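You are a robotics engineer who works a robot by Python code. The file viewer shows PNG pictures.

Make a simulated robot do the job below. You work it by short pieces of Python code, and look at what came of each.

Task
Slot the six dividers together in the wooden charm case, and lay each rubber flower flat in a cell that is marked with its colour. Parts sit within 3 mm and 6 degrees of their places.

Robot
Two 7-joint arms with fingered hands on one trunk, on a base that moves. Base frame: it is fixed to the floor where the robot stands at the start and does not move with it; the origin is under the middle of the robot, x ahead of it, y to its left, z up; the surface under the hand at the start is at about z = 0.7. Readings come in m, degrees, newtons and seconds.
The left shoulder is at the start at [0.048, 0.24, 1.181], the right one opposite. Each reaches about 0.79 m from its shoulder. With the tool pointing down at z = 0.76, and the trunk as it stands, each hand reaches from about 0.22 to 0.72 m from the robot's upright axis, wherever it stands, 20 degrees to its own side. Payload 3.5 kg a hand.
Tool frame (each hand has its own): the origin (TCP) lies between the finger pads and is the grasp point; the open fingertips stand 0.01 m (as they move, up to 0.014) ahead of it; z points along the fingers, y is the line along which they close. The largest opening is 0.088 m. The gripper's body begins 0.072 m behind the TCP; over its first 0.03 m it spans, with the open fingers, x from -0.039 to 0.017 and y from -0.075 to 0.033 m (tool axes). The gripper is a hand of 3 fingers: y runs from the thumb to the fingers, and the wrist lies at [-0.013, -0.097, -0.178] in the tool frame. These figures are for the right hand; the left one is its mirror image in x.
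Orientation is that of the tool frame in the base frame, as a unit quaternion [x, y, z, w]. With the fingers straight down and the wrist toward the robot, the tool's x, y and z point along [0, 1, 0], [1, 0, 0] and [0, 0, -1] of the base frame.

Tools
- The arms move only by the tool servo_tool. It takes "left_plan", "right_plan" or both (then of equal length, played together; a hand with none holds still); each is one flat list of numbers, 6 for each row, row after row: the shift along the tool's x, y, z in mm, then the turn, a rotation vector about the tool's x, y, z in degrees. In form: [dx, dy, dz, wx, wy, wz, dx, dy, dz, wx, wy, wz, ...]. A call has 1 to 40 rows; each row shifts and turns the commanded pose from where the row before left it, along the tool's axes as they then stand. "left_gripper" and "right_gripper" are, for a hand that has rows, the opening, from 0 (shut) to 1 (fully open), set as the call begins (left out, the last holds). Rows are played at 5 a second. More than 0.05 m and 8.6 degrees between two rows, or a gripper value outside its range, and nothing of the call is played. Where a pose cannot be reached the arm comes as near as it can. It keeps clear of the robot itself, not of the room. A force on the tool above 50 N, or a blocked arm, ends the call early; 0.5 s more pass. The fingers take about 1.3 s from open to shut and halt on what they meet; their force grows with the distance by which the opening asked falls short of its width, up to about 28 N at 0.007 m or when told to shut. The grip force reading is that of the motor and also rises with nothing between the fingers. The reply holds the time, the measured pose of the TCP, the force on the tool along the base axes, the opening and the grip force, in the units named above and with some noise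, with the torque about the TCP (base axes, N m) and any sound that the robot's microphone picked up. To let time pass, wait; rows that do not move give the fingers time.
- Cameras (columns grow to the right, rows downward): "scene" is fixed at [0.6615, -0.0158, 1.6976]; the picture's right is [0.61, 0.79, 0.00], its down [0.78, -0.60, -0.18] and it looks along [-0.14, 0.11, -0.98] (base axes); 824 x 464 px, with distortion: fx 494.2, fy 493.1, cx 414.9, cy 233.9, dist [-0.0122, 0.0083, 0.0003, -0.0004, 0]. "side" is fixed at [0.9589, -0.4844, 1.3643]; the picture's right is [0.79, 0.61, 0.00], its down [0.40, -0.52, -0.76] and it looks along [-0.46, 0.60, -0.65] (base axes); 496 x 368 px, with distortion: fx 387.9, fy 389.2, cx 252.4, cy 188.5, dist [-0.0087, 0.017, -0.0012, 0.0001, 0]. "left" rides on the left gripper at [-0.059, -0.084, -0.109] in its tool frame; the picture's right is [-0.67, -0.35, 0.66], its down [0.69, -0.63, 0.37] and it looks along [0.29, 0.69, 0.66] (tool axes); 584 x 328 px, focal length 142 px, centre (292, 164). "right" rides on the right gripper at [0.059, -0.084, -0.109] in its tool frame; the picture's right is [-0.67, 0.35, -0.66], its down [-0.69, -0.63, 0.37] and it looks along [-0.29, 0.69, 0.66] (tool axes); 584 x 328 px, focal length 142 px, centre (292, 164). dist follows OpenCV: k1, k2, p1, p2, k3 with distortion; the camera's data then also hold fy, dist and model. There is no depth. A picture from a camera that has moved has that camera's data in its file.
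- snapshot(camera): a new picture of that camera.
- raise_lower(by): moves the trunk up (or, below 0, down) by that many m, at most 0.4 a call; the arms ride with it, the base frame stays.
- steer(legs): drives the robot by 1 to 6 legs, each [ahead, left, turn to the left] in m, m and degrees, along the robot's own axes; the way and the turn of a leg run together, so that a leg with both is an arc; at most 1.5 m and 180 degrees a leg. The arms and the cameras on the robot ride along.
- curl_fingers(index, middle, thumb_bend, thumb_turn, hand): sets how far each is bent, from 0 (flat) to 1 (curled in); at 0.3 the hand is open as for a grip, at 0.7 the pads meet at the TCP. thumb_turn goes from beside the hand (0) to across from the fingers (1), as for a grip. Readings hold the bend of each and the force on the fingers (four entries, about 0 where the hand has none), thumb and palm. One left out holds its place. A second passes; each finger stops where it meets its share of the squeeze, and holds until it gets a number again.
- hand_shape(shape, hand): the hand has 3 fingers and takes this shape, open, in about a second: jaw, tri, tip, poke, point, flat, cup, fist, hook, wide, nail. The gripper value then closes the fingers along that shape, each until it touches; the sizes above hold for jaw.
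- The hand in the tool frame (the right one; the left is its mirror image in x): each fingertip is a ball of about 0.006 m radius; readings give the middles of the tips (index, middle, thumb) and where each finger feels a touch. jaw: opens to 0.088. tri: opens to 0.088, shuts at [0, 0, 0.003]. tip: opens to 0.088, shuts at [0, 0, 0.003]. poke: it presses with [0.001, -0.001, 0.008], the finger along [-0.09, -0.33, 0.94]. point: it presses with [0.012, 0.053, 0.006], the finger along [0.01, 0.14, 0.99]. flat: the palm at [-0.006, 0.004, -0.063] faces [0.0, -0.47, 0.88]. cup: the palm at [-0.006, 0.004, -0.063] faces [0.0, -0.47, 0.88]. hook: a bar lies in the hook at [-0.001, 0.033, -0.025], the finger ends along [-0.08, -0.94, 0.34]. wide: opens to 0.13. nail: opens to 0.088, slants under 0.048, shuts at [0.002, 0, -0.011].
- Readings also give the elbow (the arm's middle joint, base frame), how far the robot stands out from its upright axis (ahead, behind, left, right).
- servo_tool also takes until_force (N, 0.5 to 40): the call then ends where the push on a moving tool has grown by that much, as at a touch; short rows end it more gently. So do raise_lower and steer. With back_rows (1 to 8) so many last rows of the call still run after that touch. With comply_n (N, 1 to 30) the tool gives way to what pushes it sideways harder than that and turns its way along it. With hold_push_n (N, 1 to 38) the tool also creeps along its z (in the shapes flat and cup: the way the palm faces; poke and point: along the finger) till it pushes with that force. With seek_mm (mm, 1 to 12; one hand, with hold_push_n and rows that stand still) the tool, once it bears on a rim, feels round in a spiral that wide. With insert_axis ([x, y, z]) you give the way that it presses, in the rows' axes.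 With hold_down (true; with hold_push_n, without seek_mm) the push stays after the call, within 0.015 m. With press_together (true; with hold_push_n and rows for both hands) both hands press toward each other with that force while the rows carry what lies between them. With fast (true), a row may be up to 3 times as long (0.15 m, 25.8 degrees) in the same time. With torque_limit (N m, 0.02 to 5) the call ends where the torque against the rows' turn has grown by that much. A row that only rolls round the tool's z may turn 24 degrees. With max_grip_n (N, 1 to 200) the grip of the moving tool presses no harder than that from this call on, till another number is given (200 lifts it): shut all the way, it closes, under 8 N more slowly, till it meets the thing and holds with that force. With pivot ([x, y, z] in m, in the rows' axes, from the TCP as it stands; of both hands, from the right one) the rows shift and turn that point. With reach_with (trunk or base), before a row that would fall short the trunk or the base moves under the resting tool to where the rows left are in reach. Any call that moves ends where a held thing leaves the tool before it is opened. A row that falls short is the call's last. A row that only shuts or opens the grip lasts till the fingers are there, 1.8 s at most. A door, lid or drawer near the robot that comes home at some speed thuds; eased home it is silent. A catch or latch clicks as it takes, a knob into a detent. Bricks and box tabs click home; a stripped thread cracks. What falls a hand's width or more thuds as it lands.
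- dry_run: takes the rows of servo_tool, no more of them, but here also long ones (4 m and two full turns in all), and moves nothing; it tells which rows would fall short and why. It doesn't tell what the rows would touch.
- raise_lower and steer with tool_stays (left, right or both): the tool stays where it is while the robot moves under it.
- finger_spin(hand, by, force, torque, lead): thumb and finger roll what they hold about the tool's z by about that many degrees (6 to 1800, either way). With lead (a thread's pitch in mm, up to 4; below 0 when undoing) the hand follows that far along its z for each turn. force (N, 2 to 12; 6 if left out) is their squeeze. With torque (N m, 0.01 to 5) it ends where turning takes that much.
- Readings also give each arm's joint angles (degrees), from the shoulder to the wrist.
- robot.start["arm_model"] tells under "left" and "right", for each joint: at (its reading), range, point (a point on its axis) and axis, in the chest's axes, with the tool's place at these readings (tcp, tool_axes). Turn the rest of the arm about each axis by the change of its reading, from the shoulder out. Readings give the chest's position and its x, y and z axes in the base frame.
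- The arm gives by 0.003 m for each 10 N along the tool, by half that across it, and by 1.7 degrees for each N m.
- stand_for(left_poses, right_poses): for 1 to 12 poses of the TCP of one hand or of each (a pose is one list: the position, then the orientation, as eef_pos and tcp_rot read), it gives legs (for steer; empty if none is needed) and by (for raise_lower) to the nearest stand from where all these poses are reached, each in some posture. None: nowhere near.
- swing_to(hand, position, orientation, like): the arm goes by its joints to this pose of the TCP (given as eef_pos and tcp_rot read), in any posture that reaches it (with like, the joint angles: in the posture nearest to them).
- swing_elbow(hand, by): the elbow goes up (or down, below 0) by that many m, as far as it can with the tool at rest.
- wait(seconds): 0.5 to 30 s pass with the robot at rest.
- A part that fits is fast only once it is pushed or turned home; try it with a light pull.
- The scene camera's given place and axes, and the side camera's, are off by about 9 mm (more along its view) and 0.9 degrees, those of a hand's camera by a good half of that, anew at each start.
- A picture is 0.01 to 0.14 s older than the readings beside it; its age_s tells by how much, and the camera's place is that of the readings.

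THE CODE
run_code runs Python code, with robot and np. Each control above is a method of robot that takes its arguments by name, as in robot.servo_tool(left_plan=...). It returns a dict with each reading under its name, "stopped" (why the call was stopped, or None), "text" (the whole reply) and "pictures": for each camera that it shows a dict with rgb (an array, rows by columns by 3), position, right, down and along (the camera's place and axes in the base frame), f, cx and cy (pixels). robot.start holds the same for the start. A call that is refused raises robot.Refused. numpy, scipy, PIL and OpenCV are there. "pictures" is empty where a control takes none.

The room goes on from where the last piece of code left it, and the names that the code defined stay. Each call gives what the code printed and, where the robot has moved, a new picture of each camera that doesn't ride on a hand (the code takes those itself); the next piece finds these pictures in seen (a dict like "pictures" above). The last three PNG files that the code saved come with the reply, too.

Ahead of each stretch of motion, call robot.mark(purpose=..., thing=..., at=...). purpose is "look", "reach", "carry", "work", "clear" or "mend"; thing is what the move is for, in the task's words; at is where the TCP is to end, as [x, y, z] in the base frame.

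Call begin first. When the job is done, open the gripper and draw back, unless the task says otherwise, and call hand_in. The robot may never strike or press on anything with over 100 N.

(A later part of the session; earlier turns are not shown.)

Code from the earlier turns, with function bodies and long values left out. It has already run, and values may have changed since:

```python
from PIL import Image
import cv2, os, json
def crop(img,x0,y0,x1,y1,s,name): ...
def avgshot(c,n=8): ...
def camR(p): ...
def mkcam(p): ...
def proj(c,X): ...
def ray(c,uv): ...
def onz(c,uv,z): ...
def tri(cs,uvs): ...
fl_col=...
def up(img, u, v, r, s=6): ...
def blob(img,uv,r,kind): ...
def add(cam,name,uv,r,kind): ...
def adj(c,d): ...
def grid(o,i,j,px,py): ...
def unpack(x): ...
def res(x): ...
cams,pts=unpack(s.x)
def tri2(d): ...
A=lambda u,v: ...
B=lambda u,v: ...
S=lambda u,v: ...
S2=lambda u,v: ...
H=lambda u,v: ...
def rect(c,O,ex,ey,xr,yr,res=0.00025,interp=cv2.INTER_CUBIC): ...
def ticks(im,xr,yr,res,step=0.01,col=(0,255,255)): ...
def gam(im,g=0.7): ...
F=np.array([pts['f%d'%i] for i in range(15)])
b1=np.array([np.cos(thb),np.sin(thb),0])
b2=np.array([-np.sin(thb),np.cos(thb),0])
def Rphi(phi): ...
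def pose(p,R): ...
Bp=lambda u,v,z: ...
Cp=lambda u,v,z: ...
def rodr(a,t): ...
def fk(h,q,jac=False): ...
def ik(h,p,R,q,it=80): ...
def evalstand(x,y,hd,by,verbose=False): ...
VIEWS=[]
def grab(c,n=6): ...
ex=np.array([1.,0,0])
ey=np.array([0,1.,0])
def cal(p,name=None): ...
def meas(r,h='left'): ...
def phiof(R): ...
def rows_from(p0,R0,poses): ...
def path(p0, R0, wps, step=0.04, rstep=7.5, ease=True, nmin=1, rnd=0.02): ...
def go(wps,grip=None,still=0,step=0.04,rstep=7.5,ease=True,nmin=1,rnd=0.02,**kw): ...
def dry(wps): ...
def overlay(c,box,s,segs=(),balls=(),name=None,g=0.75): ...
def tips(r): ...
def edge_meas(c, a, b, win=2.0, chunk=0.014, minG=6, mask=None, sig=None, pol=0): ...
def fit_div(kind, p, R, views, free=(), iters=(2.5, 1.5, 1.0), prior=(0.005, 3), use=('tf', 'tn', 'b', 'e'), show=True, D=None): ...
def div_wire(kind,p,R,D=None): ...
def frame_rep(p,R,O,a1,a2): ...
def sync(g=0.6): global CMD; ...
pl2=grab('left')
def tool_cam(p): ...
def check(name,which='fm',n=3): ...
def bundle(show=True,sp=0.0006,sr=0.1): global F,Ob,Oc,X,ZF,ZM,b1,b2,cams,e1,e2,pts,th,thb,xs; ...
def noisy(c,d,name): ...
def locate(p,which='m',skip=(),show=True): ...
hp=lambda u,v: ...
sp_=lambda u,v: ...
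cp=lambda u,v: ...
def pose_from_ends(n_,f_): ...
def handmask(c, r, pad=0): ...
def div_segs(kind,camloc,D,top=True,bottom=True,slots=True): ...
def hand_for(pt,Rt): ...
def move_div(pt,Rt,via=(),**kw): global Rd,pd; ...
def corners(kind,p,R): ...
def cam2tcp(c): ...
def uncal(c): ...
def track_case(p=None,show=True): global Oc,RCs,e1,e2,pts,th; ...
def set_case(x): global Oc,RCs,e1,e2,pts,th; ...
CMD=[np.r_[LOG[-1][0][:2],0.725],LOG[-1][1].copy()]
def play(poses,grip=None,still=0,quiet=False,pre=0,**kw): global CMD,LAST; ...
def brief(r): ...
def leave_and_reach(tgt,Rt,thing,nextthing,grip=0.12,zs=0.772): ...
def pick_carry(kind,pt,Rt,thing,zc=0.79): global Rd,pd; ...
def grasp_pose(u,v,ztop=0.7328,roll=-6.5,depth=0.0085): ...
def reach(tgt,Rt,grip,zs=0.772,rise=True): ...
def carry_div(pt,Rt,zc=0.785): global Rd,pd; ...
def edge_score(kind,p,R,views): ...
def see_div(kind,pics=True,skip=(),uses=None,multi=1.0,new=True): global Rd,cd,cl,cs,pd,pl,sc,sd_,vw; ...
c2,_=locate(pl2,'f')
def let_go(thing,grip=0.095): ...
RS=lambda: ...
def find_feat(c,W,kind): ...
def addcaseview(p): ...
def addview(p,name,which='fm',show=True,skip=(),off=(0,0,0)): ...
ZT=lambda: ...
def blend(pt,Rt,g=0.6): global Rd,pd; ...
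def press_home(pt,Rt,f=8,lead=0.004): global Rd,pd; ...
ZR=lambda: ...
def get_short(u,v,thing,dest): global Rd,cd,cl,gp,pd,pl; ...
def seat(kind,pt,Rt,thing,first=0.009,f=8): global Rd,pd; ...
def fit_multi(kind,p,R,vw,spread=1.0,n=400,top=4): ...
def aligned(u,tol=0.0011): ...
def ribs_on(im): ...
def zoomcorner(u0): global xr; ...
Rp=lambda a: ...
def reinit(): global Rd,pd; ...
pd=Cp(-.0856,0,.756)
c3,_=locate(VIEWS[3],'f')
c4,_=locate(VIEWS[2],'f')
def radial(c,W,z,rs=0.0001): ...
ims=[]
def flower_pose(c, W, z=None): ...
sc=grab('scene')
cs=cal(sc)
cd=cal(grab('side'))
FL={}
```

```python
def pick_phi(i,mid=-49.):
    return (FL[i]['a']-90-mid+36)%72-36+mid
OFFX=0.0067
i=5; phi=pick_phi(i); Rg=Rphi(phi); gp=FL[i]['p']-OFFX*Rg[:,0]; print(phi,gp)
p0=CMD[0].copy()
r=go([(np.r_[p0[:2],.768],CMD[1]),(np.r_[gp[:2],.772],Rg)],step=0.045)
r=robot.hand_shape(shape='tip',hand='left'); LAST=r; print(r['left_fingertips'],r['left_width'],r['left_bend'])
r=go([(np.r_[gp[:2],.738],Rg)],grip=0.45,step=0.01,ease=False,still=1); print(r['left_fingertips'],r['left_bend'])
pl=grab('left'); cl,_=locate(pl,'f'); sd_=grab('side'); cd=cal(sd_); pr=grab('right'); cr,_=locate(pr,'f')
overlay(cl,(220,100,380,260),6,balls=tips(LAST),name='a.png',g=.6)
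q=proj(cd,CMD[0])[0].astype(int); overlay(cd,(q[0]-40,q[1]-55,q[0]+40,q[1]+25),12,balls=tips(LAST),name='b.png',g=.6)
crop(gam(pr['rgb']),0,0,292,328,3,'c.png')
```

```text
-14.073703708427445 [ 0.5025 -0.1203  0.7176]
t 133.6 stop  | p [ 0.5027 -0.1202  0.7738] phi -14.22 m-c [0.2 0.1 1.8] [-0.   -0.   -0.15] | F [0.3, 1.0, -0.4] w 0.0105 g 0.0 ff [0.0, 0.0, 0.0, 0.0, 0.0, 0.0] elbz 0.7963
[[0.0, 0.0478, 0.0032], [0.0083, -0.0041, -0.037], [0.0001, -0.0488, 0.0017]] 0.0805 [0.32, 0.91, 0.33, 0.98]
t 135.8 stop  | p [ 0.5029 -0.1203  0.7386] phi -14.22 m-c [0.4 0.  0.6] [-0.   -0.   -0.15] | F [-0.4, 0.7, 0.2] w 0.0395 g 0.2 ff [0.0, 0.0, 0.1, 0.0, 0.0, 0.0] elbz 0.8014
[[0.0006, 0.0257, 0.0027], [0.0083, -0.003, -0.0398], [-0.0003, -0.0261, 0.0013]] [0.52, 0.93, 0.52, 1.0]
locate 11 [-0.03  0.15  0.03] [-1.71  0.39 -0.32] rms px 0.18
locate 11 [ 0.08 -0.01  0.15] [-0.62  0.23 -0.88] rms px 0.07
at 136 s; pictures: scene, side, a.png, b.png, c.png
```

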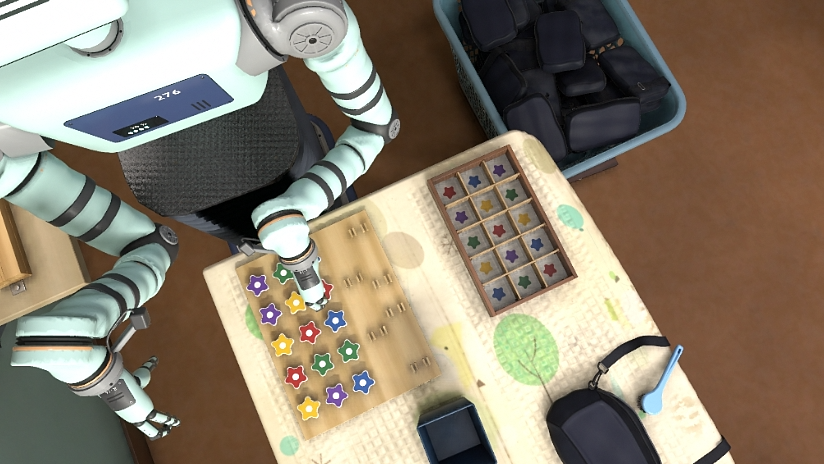

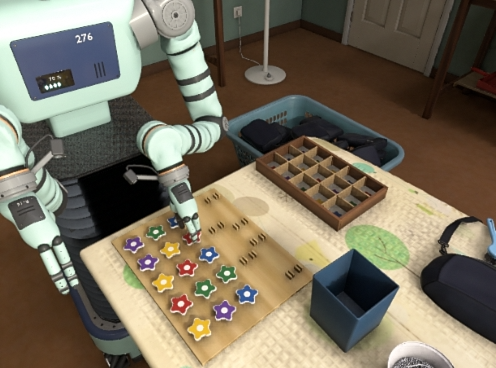

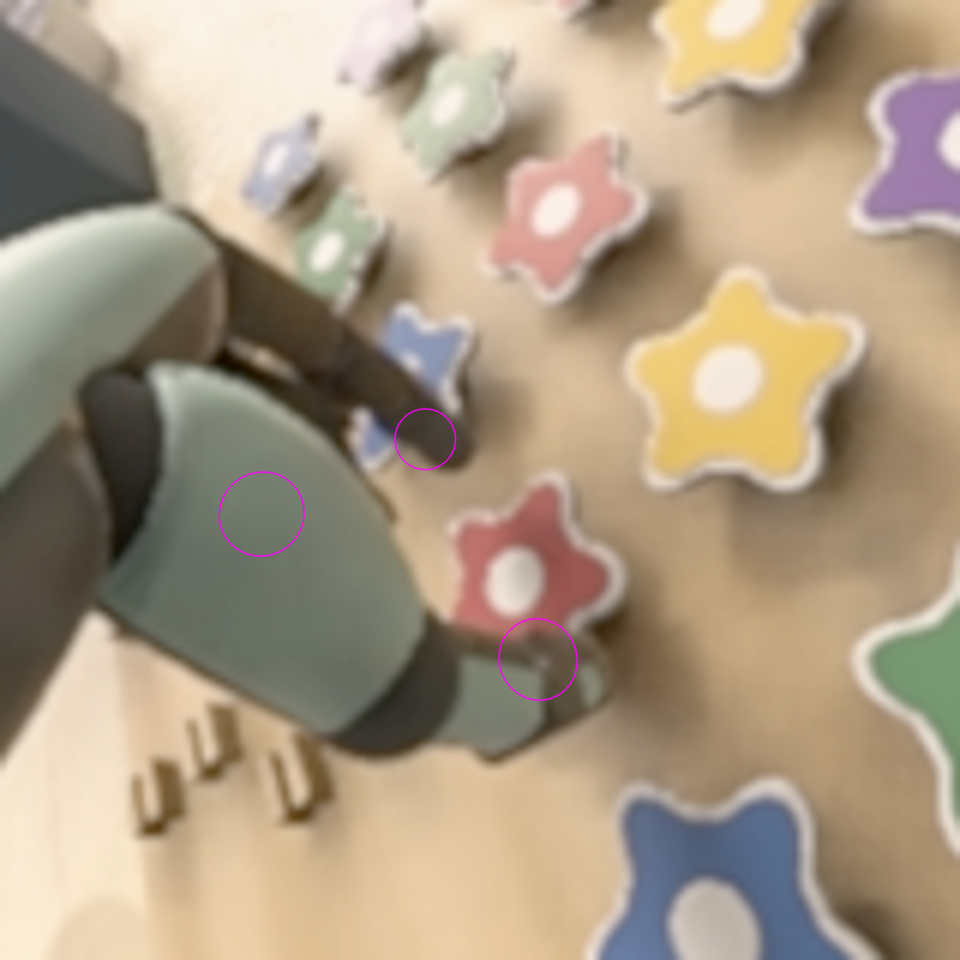

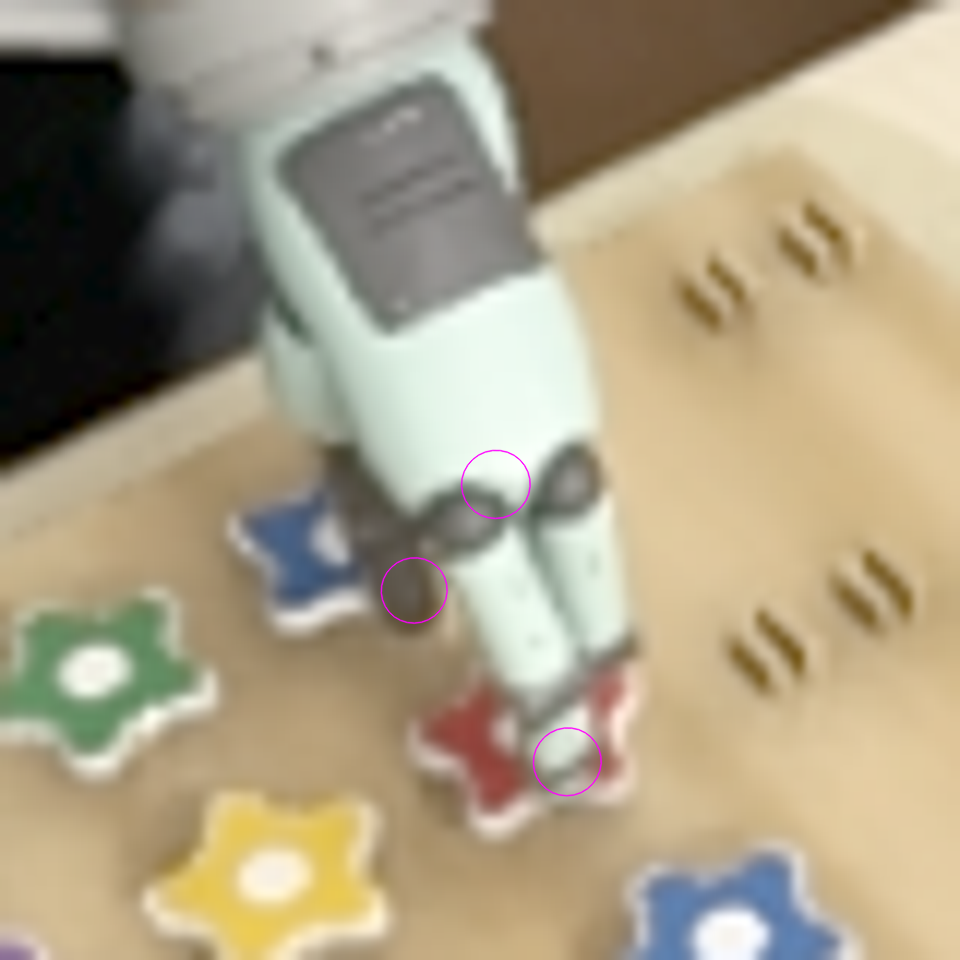

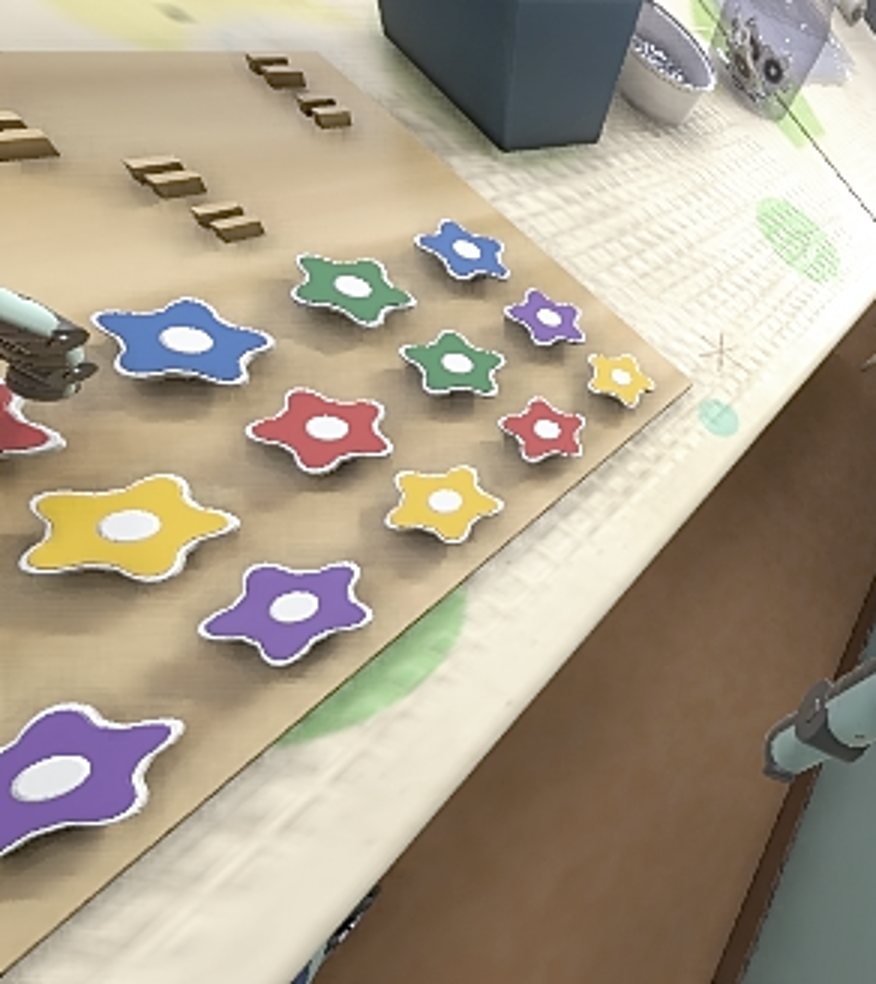

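```python
import inspect
p=grab('left',4); c,d=locate(p,'f')
def flower_segs(P,a,z,col=(0,255,255)):
    s=[]
    for k in range(5):
        an=np.radians(a+72*k); an2=np.radians(a+72*k+36)
        s.append((np.r_[P[:2],z],np.r_[P[:2]+0.0225*np.array([np.cos(an),np.sin(an)]),z],col))
    return s
overlay(c,(150,40,450,260),4,segs=flower_segs(FL[5]['p'],FL[5]['a'],ZF),balls=tips(LAST),name='a.png')
ps=grab('side',4); crop(gam(ps['rgb'],0.8),0,60,496,368,2.5,'b.png')
pc=grab('scene',3); crop(gam(pc['rgb'],0.8),100,0,724,464,2,'c.png')
```

```text
locate 11 [-0.03  0.15  0.03] [-1.7  0.4 -0.3] rms px 0.18
at 136 s; pictures: a.png, b.png, c.png
```

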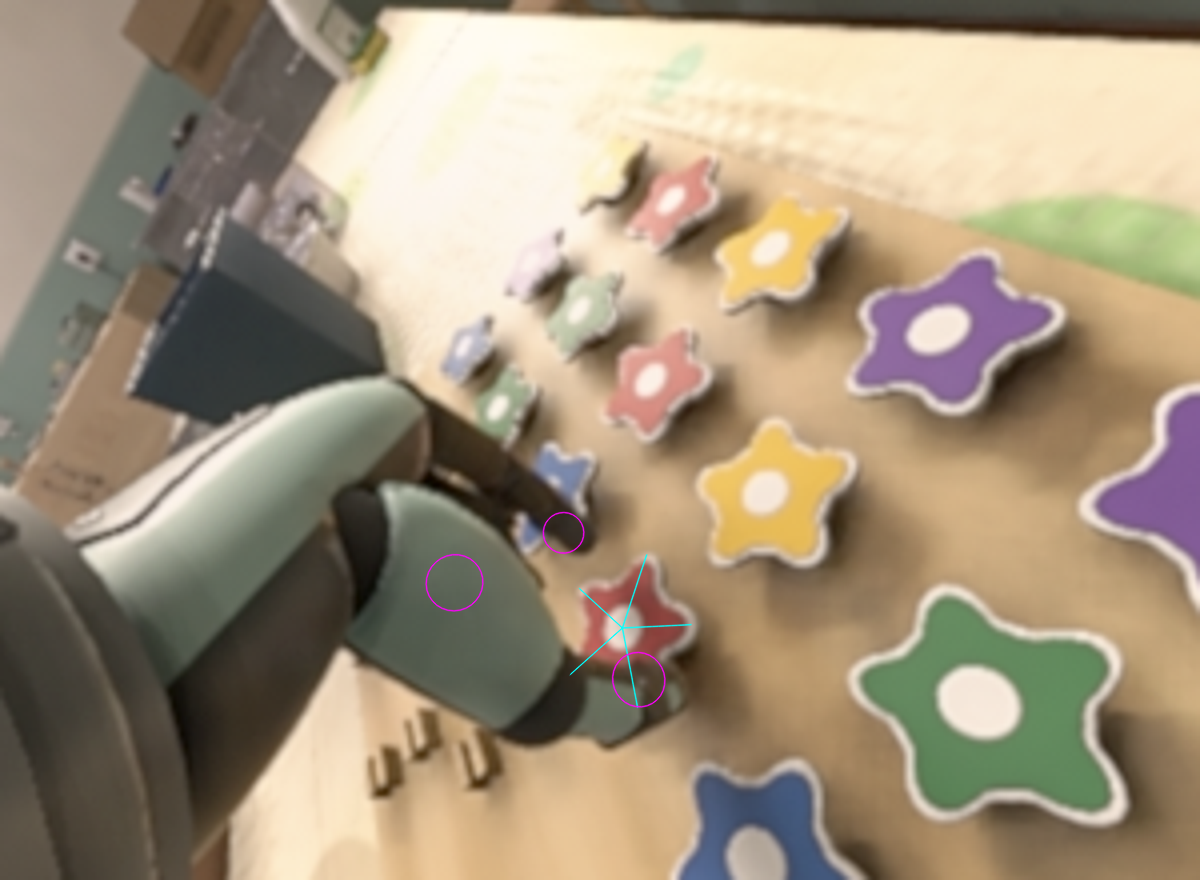

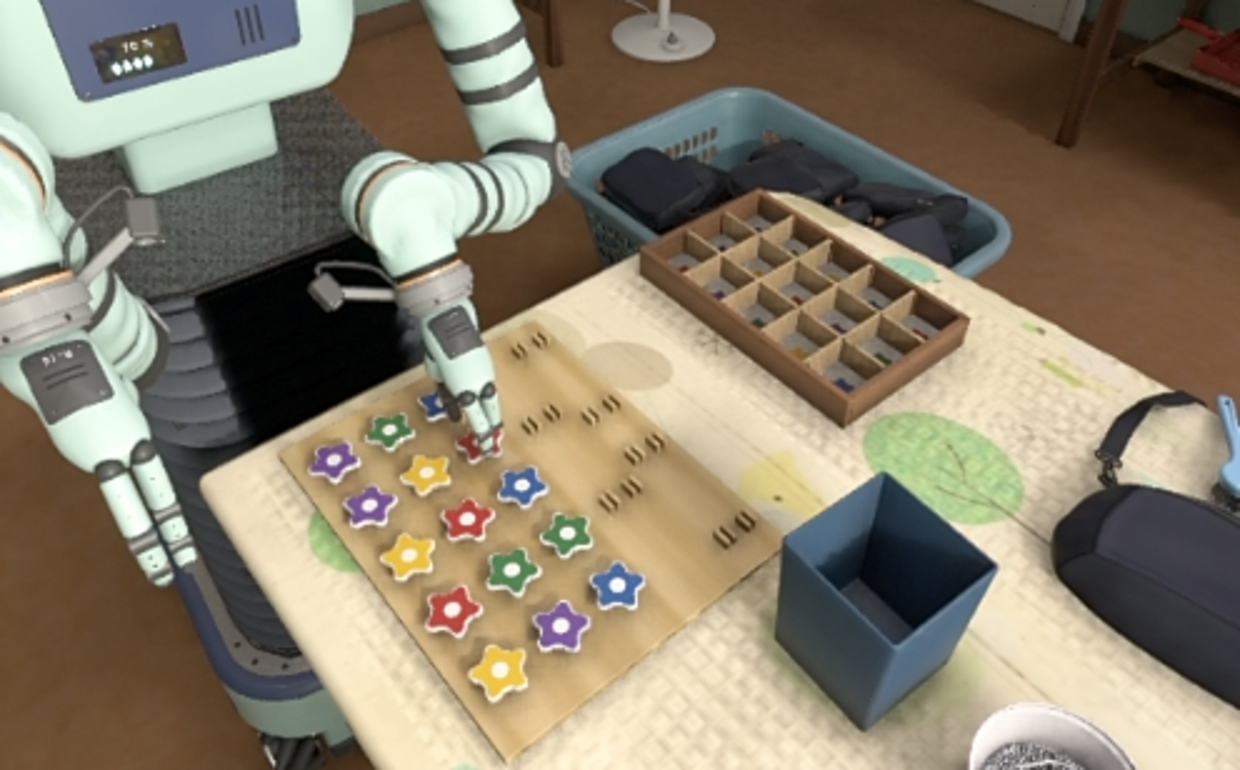

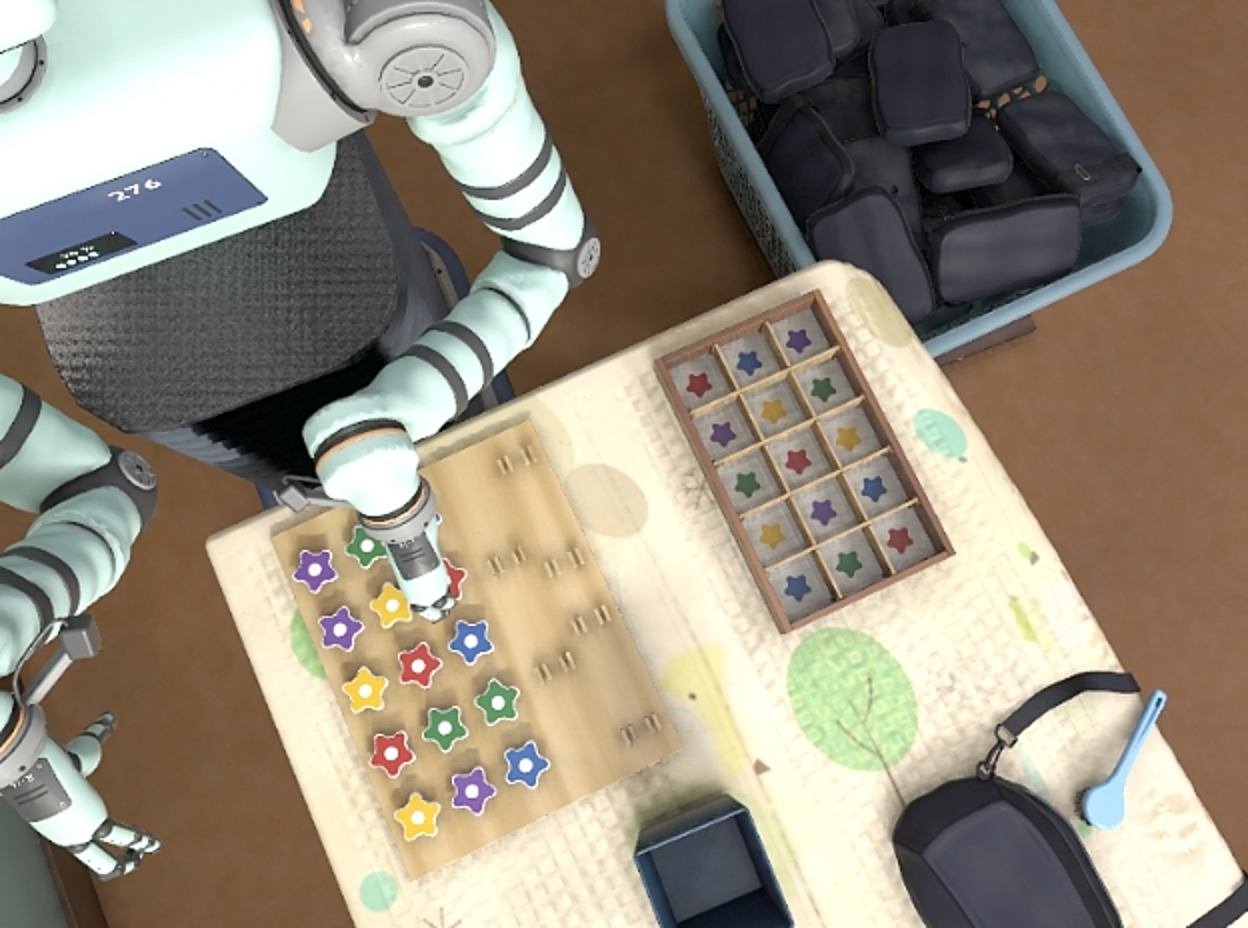

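```python
t=cam2tcp(uncal(c)); print(t[0]-CMD[0], phiof(t[1]), meas(LAST)[0]-CMD[0])
print(LAST['text'])
```

```text
[-0.0023  0.0003  0.0011] -14.239626572385543 [0.0004 0.     0.0006]
time: 135.8
left_eef_pos: [0.5029, -0.1203, 0.7386]
left_tcp_rot: [0.789, 0.614, 0.0, 0.0]
left_ft_force: [-0.4, 0.7, 0.2]
left_torque: [-0.01, -0.01, 0.0]
left_width: 0.0395
left_grip_force: 0.2
left_shape: tip
left_bend: [0.52, 0.93, 0.52, 1.0]
left_finger forces: [0.0, 0.0, 0.1, 0.0, 0.0, 0.0]
left_fingertips: [[0.0006, 0.0257, 0.0027], [0.0083, -0.003, -0.0398], [-0.0003, -0.0261, 0.0013]]
left_joint angles: [19.4, 15.4, -40.5, 126.0, 28.3, -119.2, 87.4]
left_elbow: [0.315, 0.1638, 0.8014]
right_eef_pos: [0.5149, -0.3757, 0.9047]
right_tcp_rot: [0.797, 0.603, -0.007, -0.009]
right_ft_force: [-0.2, -1.0, 0.1]
right_torque: [-0.02, -0.02, -0.02]
right_width: 0.0879
right_grip_force: 0.0
right_shape: jaw
right_bend: [0.3, 0.3, 0.3, 0.97]
right_finger forces: [0.1, 0.0, 0.0, 0.0, 0.1, 0.0]
right_fingertips: [[0.0049, 0.049, 0.0009], [-0.0089, 0.0501, 0.0034], [0.0003, -0.0498, 0.0001]]
right_joint angles: [41.2, -12.3, 7.7, 129.4, 55.1, -163.5, 65.8]
right_elbow: [0.2813, -0.2982, 0.8426]
left joints allow a turn about the tool's z of: [330.0, -30.0]
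trunk travel left (down, up): [-0.177, 0.277]
robot x, y, heading: [0.1011, -0.0848, -16.0]
stands out: [0.542, 0.255, 0.367, 0.313]
chest position: [0.1346, -0.0942, 1.096]
chest axes: [[0.9417, -0.2668, -0.2049], [0.2725, 0.9622, -0.0004], [0.1972, -0.0555, 0.9788]]
at 136 s; pictures: none, as the robot has not moved
```

```python
tgt=np.r_[gp[0]+0.0012,gp[1]-0.0002,0.7190]
robot.mark(purpose='reach',thing='red flower',at=list(map(float,tgt)))
r=go([(tgt,Rg)],step=0.008,ease=False,still=1,until_force=3)
p=grab('left',4); c,d=locate(p,'f',skip=('f5',))
t=cam2tcp(uncal(c)); print(t[0]-CMD[0], phiof(t[1]), meas(LAST)[0]-CMD[0])
overlay(c,(220,110,380,250),7,segs=flower_segs(FL[5]['p'],FL[5]['a'],ZF),balls=tips(LAST),name='a.png')
ps=grab('side',4); cs=cal(ps); overlay(cs,(150,200,250,280),10,balls=tips(LAST),name='b.png')
```

```text
t 137.0 stop  | p [ 0.502  -0.1213  0.7208] phi -14.22 m-c [-1.7 -0.8  1.8] [-0.   -0.   -0.15] | F [0.5, -1.2, -1.1] w 0.0389 g 0.1 ff [0.0, 0.0, 0.0, 0.0, 0.1, 0.0] elbz 0.8017
locate 9 [-0.01  0.11  0.01] [-1.58  0.21 -0.71] rms px 0.16
[-0.0032 -0.0001  0.0027] -14.264621304124535 [-0.0017 -0.0008  0.0018]
at 137 s; pictures: scene, side, a.png, b.png
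```

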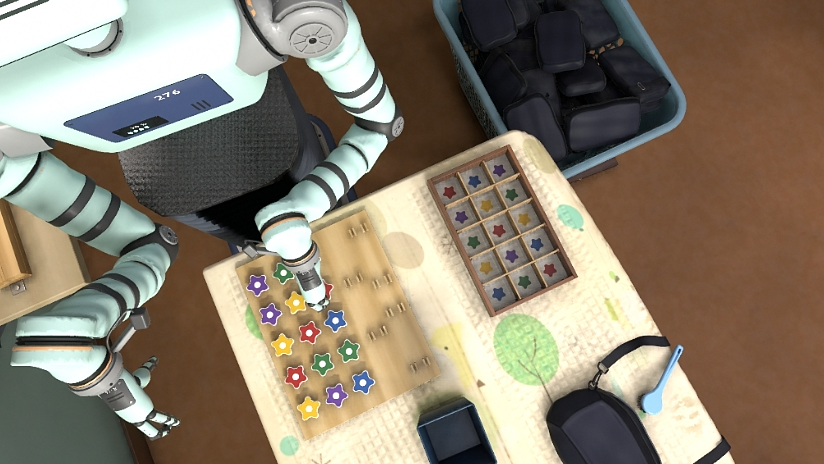

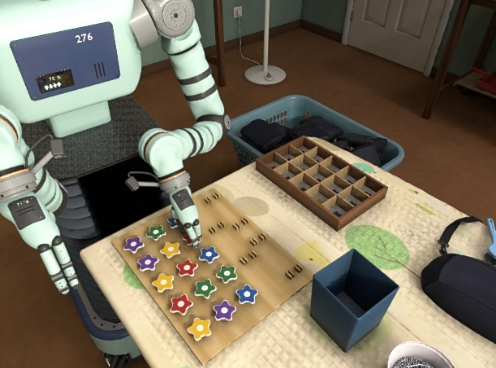

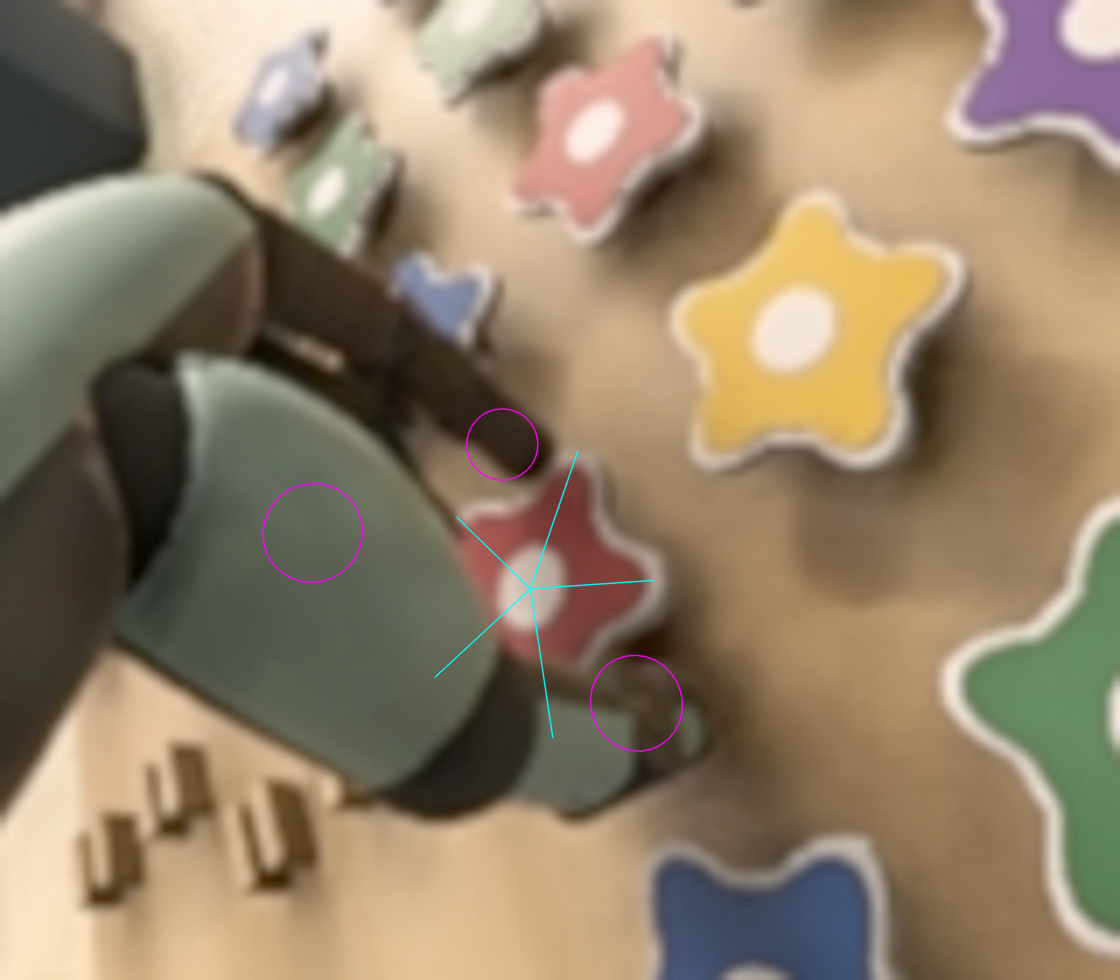

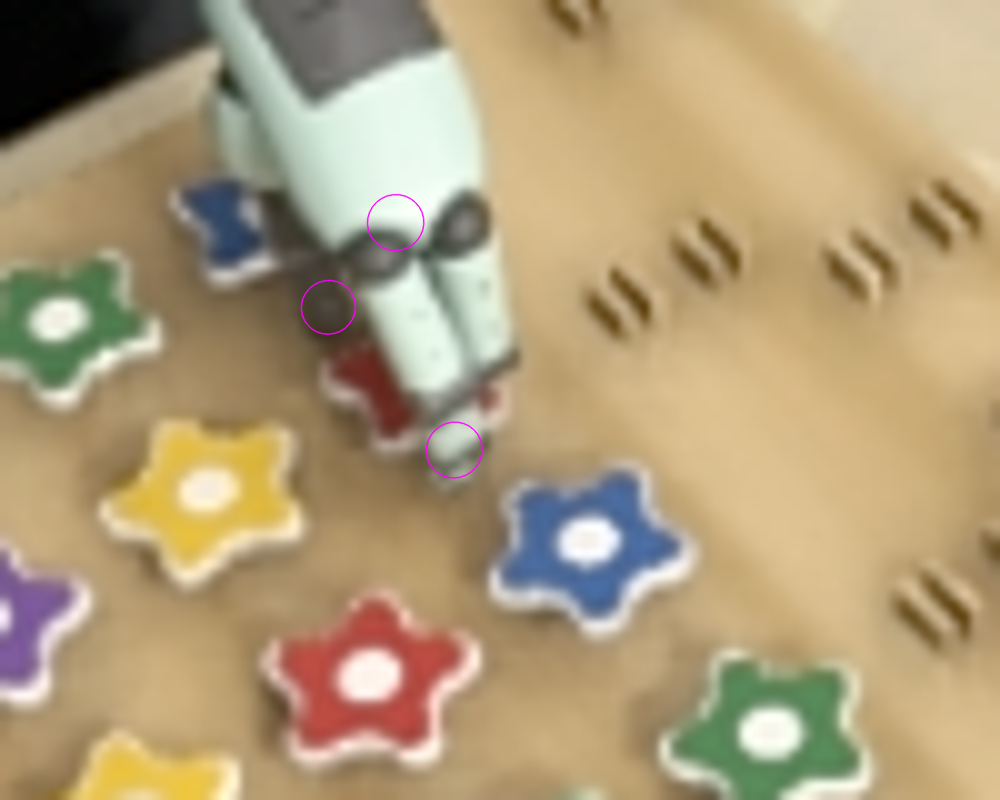

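```python
CMD[0]=CMD[0]+np.array([-0.0018,-0.0004,0.0019])   # bookkeeping: where the hand really stands
tgt=np.r_[gp[0]+0.0006,gp[1]-0.0002,0.7184]
r=go([(tgt,Rg)],ease=False,still=1,quiet=True)
r=play([],grip=0.0,still=3,max_grip_n=8)
print(r['left_fingertips'], [l for l in r['text'].split('\n') if 'touch' in l])
p=grab('left',4); c,d=locate(p,'f',skip=('f5',))
t=cam2tcp(uncal(c)); print(t[0]-CMD[0], phiof(t[1]), meas(LAST)[0]-CMD[0])
overlay(c,(220,110,380,250),7,segs=flower_segs(FL[5]['p'],FL[5]['a'],ZF),balls=tips(LAST),name='a.png')
ps=grab('side',4); cs=cal(ps); overlay(cs,(150,200,250,280),10,balls=tips(LAST),name='b.png')
```

```text
t 138.8 stop  | p [ 0.5047 -0.1211  0.7191] phi -14.22 m-c [ 1.6 -0.6  0.7] [-0.   -0.   -0.15] | F [0.1, 0.8, -0.1] w 0.0321 g 4.6 ff [3.3, 0.0, 0.1, 0.0, 3.2, 0.1] elbz 0.8016
[[0.0006, 0.0213, 0.0031], [0.0085, -0.003, -0.0456], [0.0, -0.0224, 0.0019]] ['left_touch: [[0.0014, 0.018, 0.0024], -, [0.0022, -0.0177, 0.0015]]']
locate 8 [-0.01  0.24 -0.  ] [-1.42  0.77  0.02] rms px 0.13
[-0.0003  0.0001  0.0006] -14.273289039151264 [ 0.0016 -0.0006  0.0007]
at 139 s; pictures: scene, side, a.png, b.png
```

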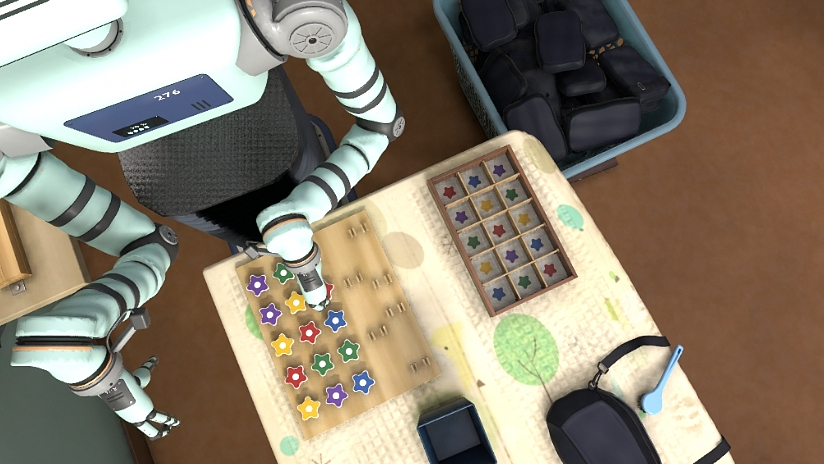

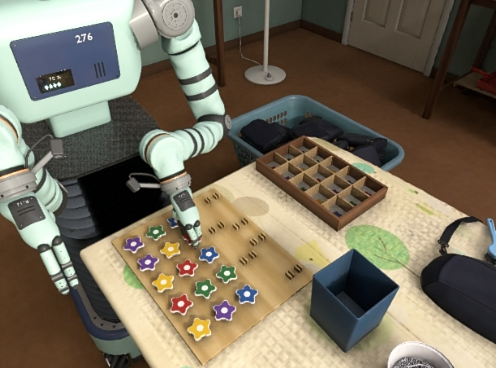

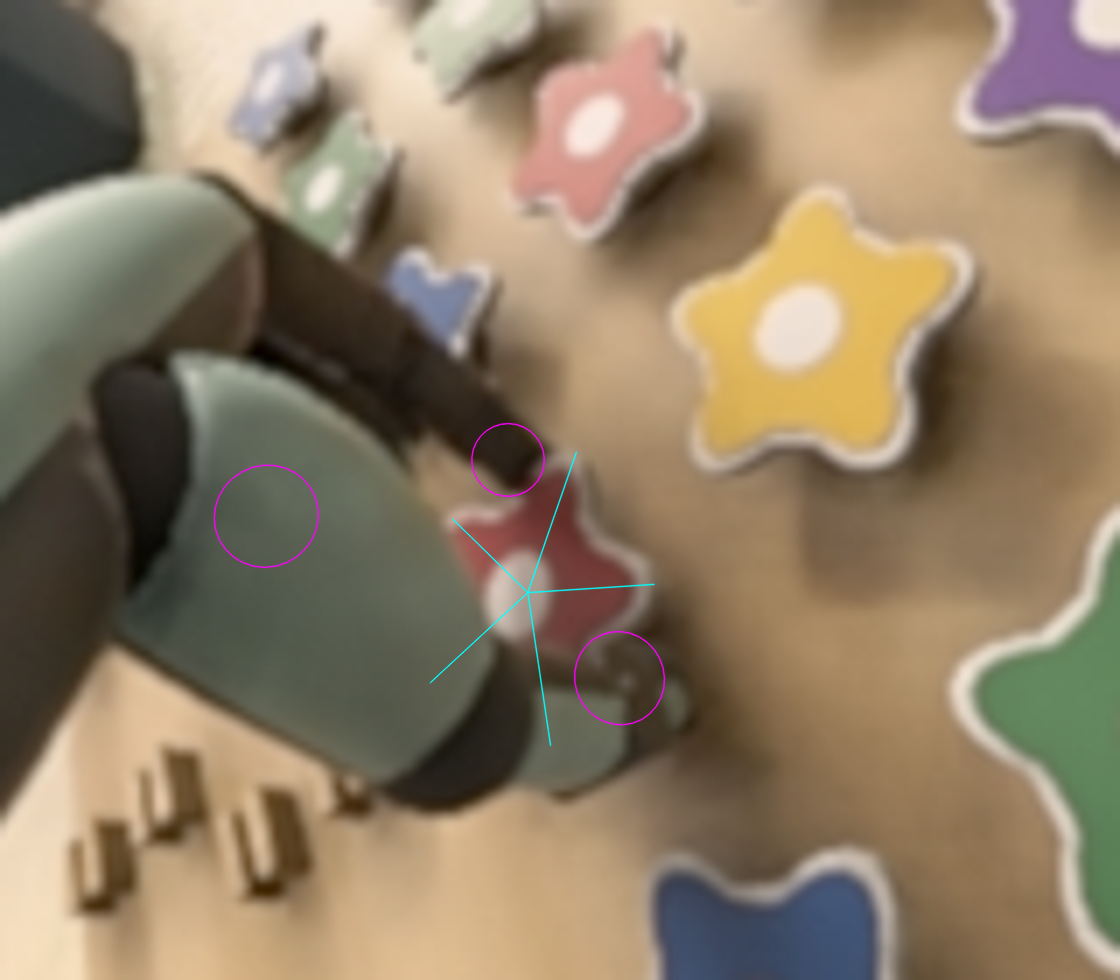

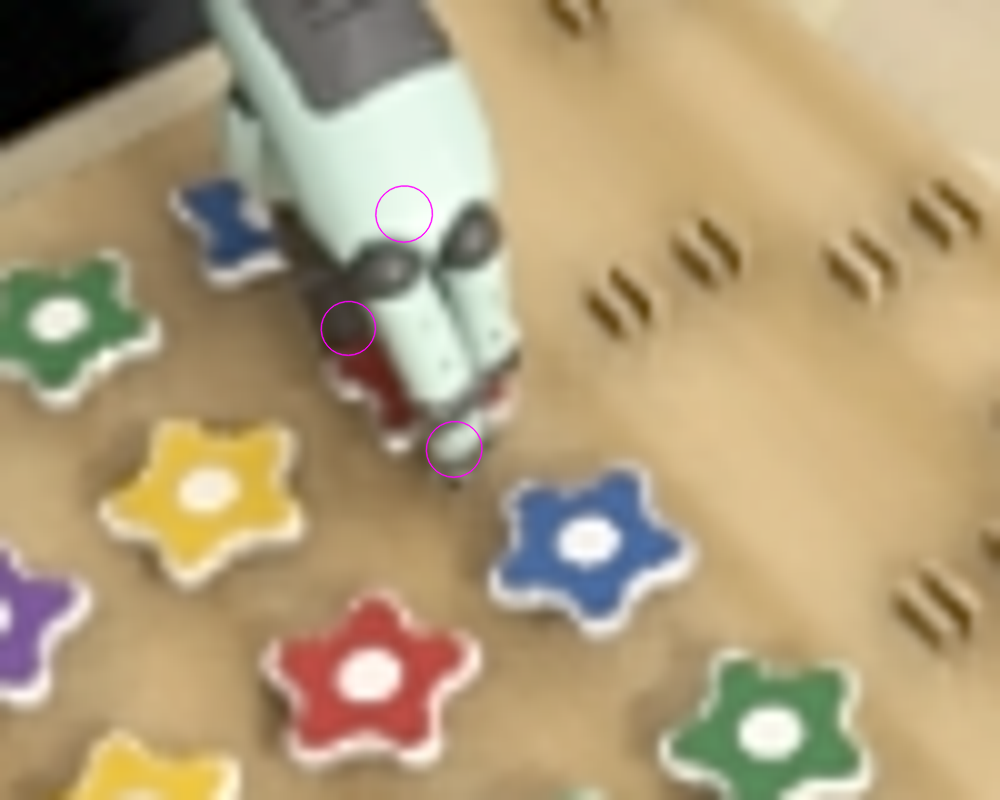

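```python
def Cc(k): return Cp((k//3-2)*0.057,(k%3-1)*0.057,ZM)
robot.mark(purpose='carry',thing='red flower',at=list(map(float,np.r_[Cc(0)[:2],0.732])))
r=go([(np.r_[CMD[0][:2],0.755],Rg)],step=0.014,still=0)
print(r['left_fingertips'], [l for l in r['text'].split('\n') if 'touch' in l])
p=grab('left',4); c,d=locate(p,'f',skip=('f5',))
t=cam2tcp(uncal(c)); print(t[0]-CMD[0], phiof(t[1]), meas(LAST)[0]-CMD[0])
overlay(c,(220,110,380,250),7,balls=tips(LAST),name='a.png')
ps=grab('side',4); cs=cal(ps); overlay(cs,(150,190,250,270),10,balls=tips(LAST),name='b.png')
```

```text
t 140.2 stop stopped in row 5 (left hand): the held thing left the tool; the commanded pose is now the  | p [ 0.5049 -0.1195  0.744 ] phi -14.22 m-c [1.8 1.  0. ] [ 0.09  0.07 -0.15] | F [-0.6, 0.1, -1.0] w 0.01 g 0.1 ff [0.1, 0.0, 0.0, 0.0, 0.0, 0.0] elbz 0.7995
[[-0.0004, 0.0117, 0.0052], [0.0075, -0.0032, -0.0394], [0.0005, -0.0143, 0.0031]] []
locate 10 [ 0.01  0.08 -0.04] [ 0.25 -0.29  0.14] rms px 0.12
[-0.0004  0.0011  0.0012] -14.198174969515005 [0.0018 0.001  0.    ]
at 140 s; pictures: scene, side, a.png, b.png
```

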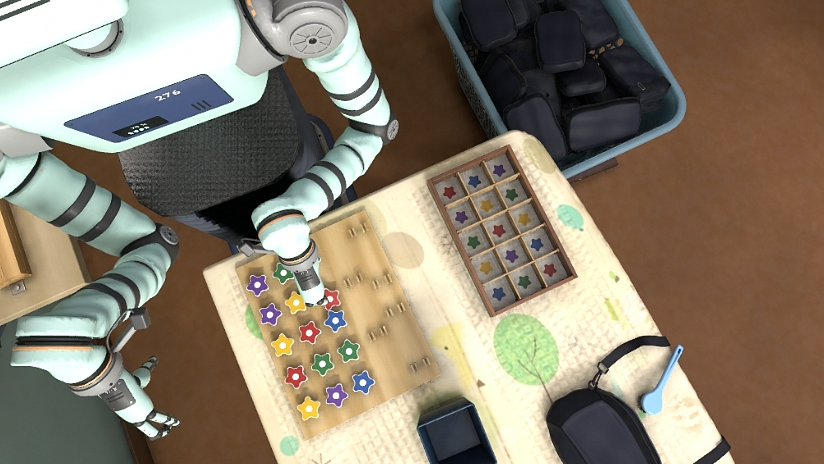

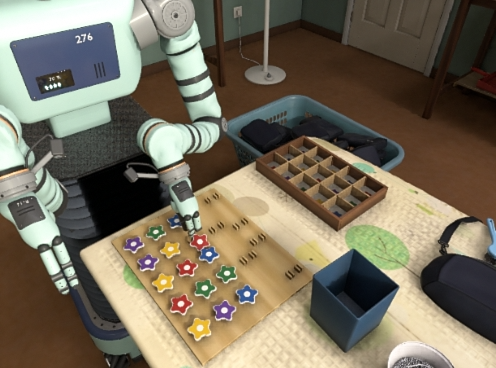

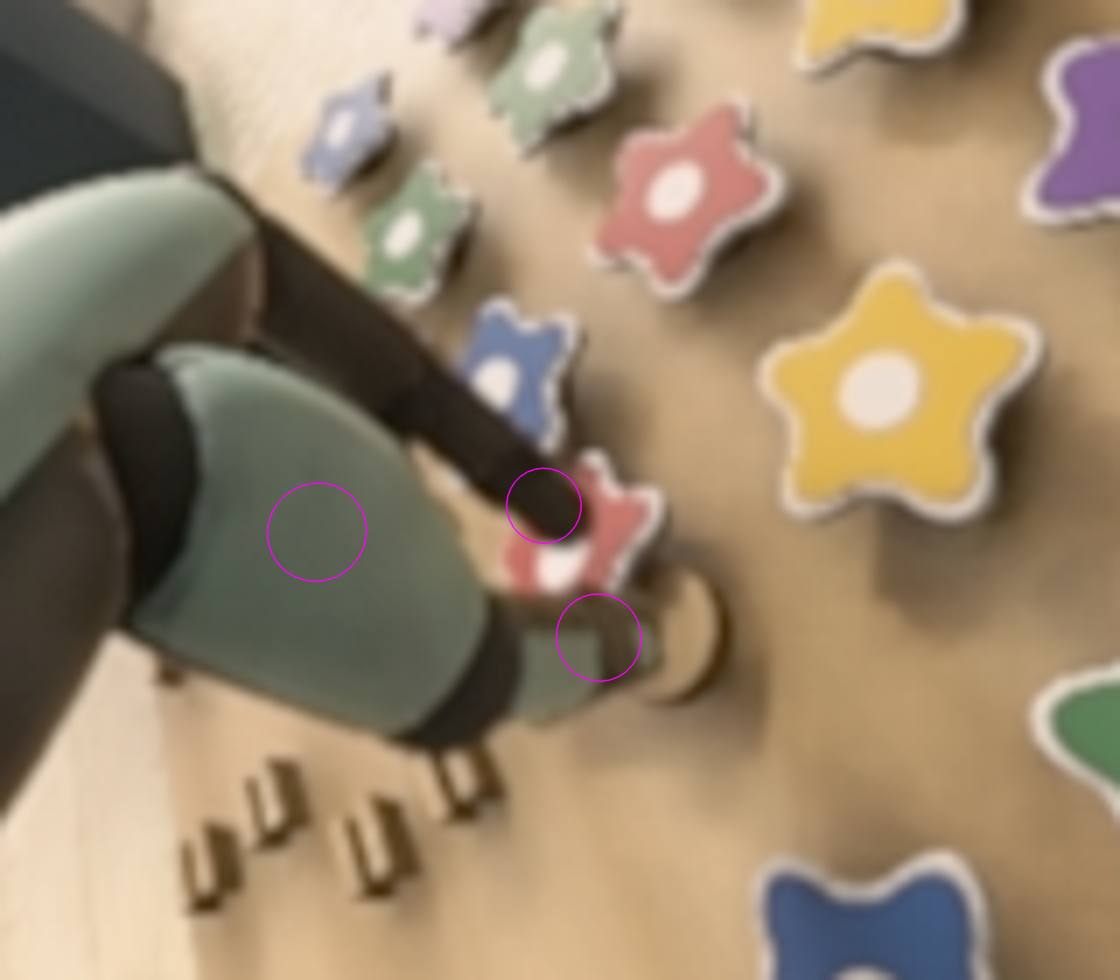

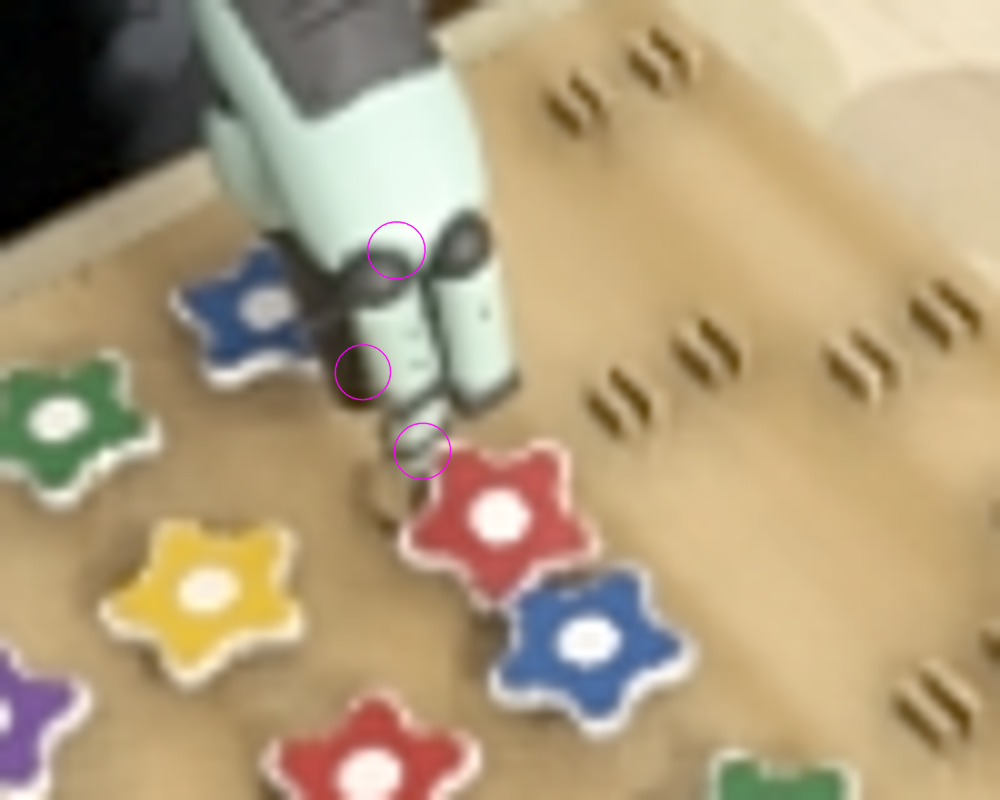

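```python
print(LAST['stopped'])
pl=grab('left',10); cl,d=locate(pl,'f',skip=('f5',))
pc=grab('scene',8); cc=cal(pc); ps=grab('side',10); cs=cal(ps)
ims=[]
for c_ in (cl,cc,cs):
    ims.append(gam(rect(c_,np.r_[0.515,-0.115,ZF],ex,ey,(-0.06,0.06),(-0.06,0.06),0.0003),0.8))
Image.fromarray(np.hstack(ims)).save('a.png')
ims=[]
for k in (1,4,2):
    ims.append(gam(rect(cl,np.r_[FL[k]['p'][:2],ZF],ex,ey,(-0.032,0.032),(-0.032,0.032),0.00016),0.8))
Image.fromarray(np.hstack(ims)).save('b.png')
Image.fromarray(gam(pl['rgb'],0.8)).resize((584*2,328*2),Image.BICUBIC).save('c.png')
```

```text
stopped in row 5 (left hand): the held thing left the tool; the commanded pose is now the measured one
locate 10 [ 0.01  0.07 -0.04] [ 0.27 -0.28  0.14] rms px 0.13
at 140 s; pictures: a.png, b.png, c.png
```

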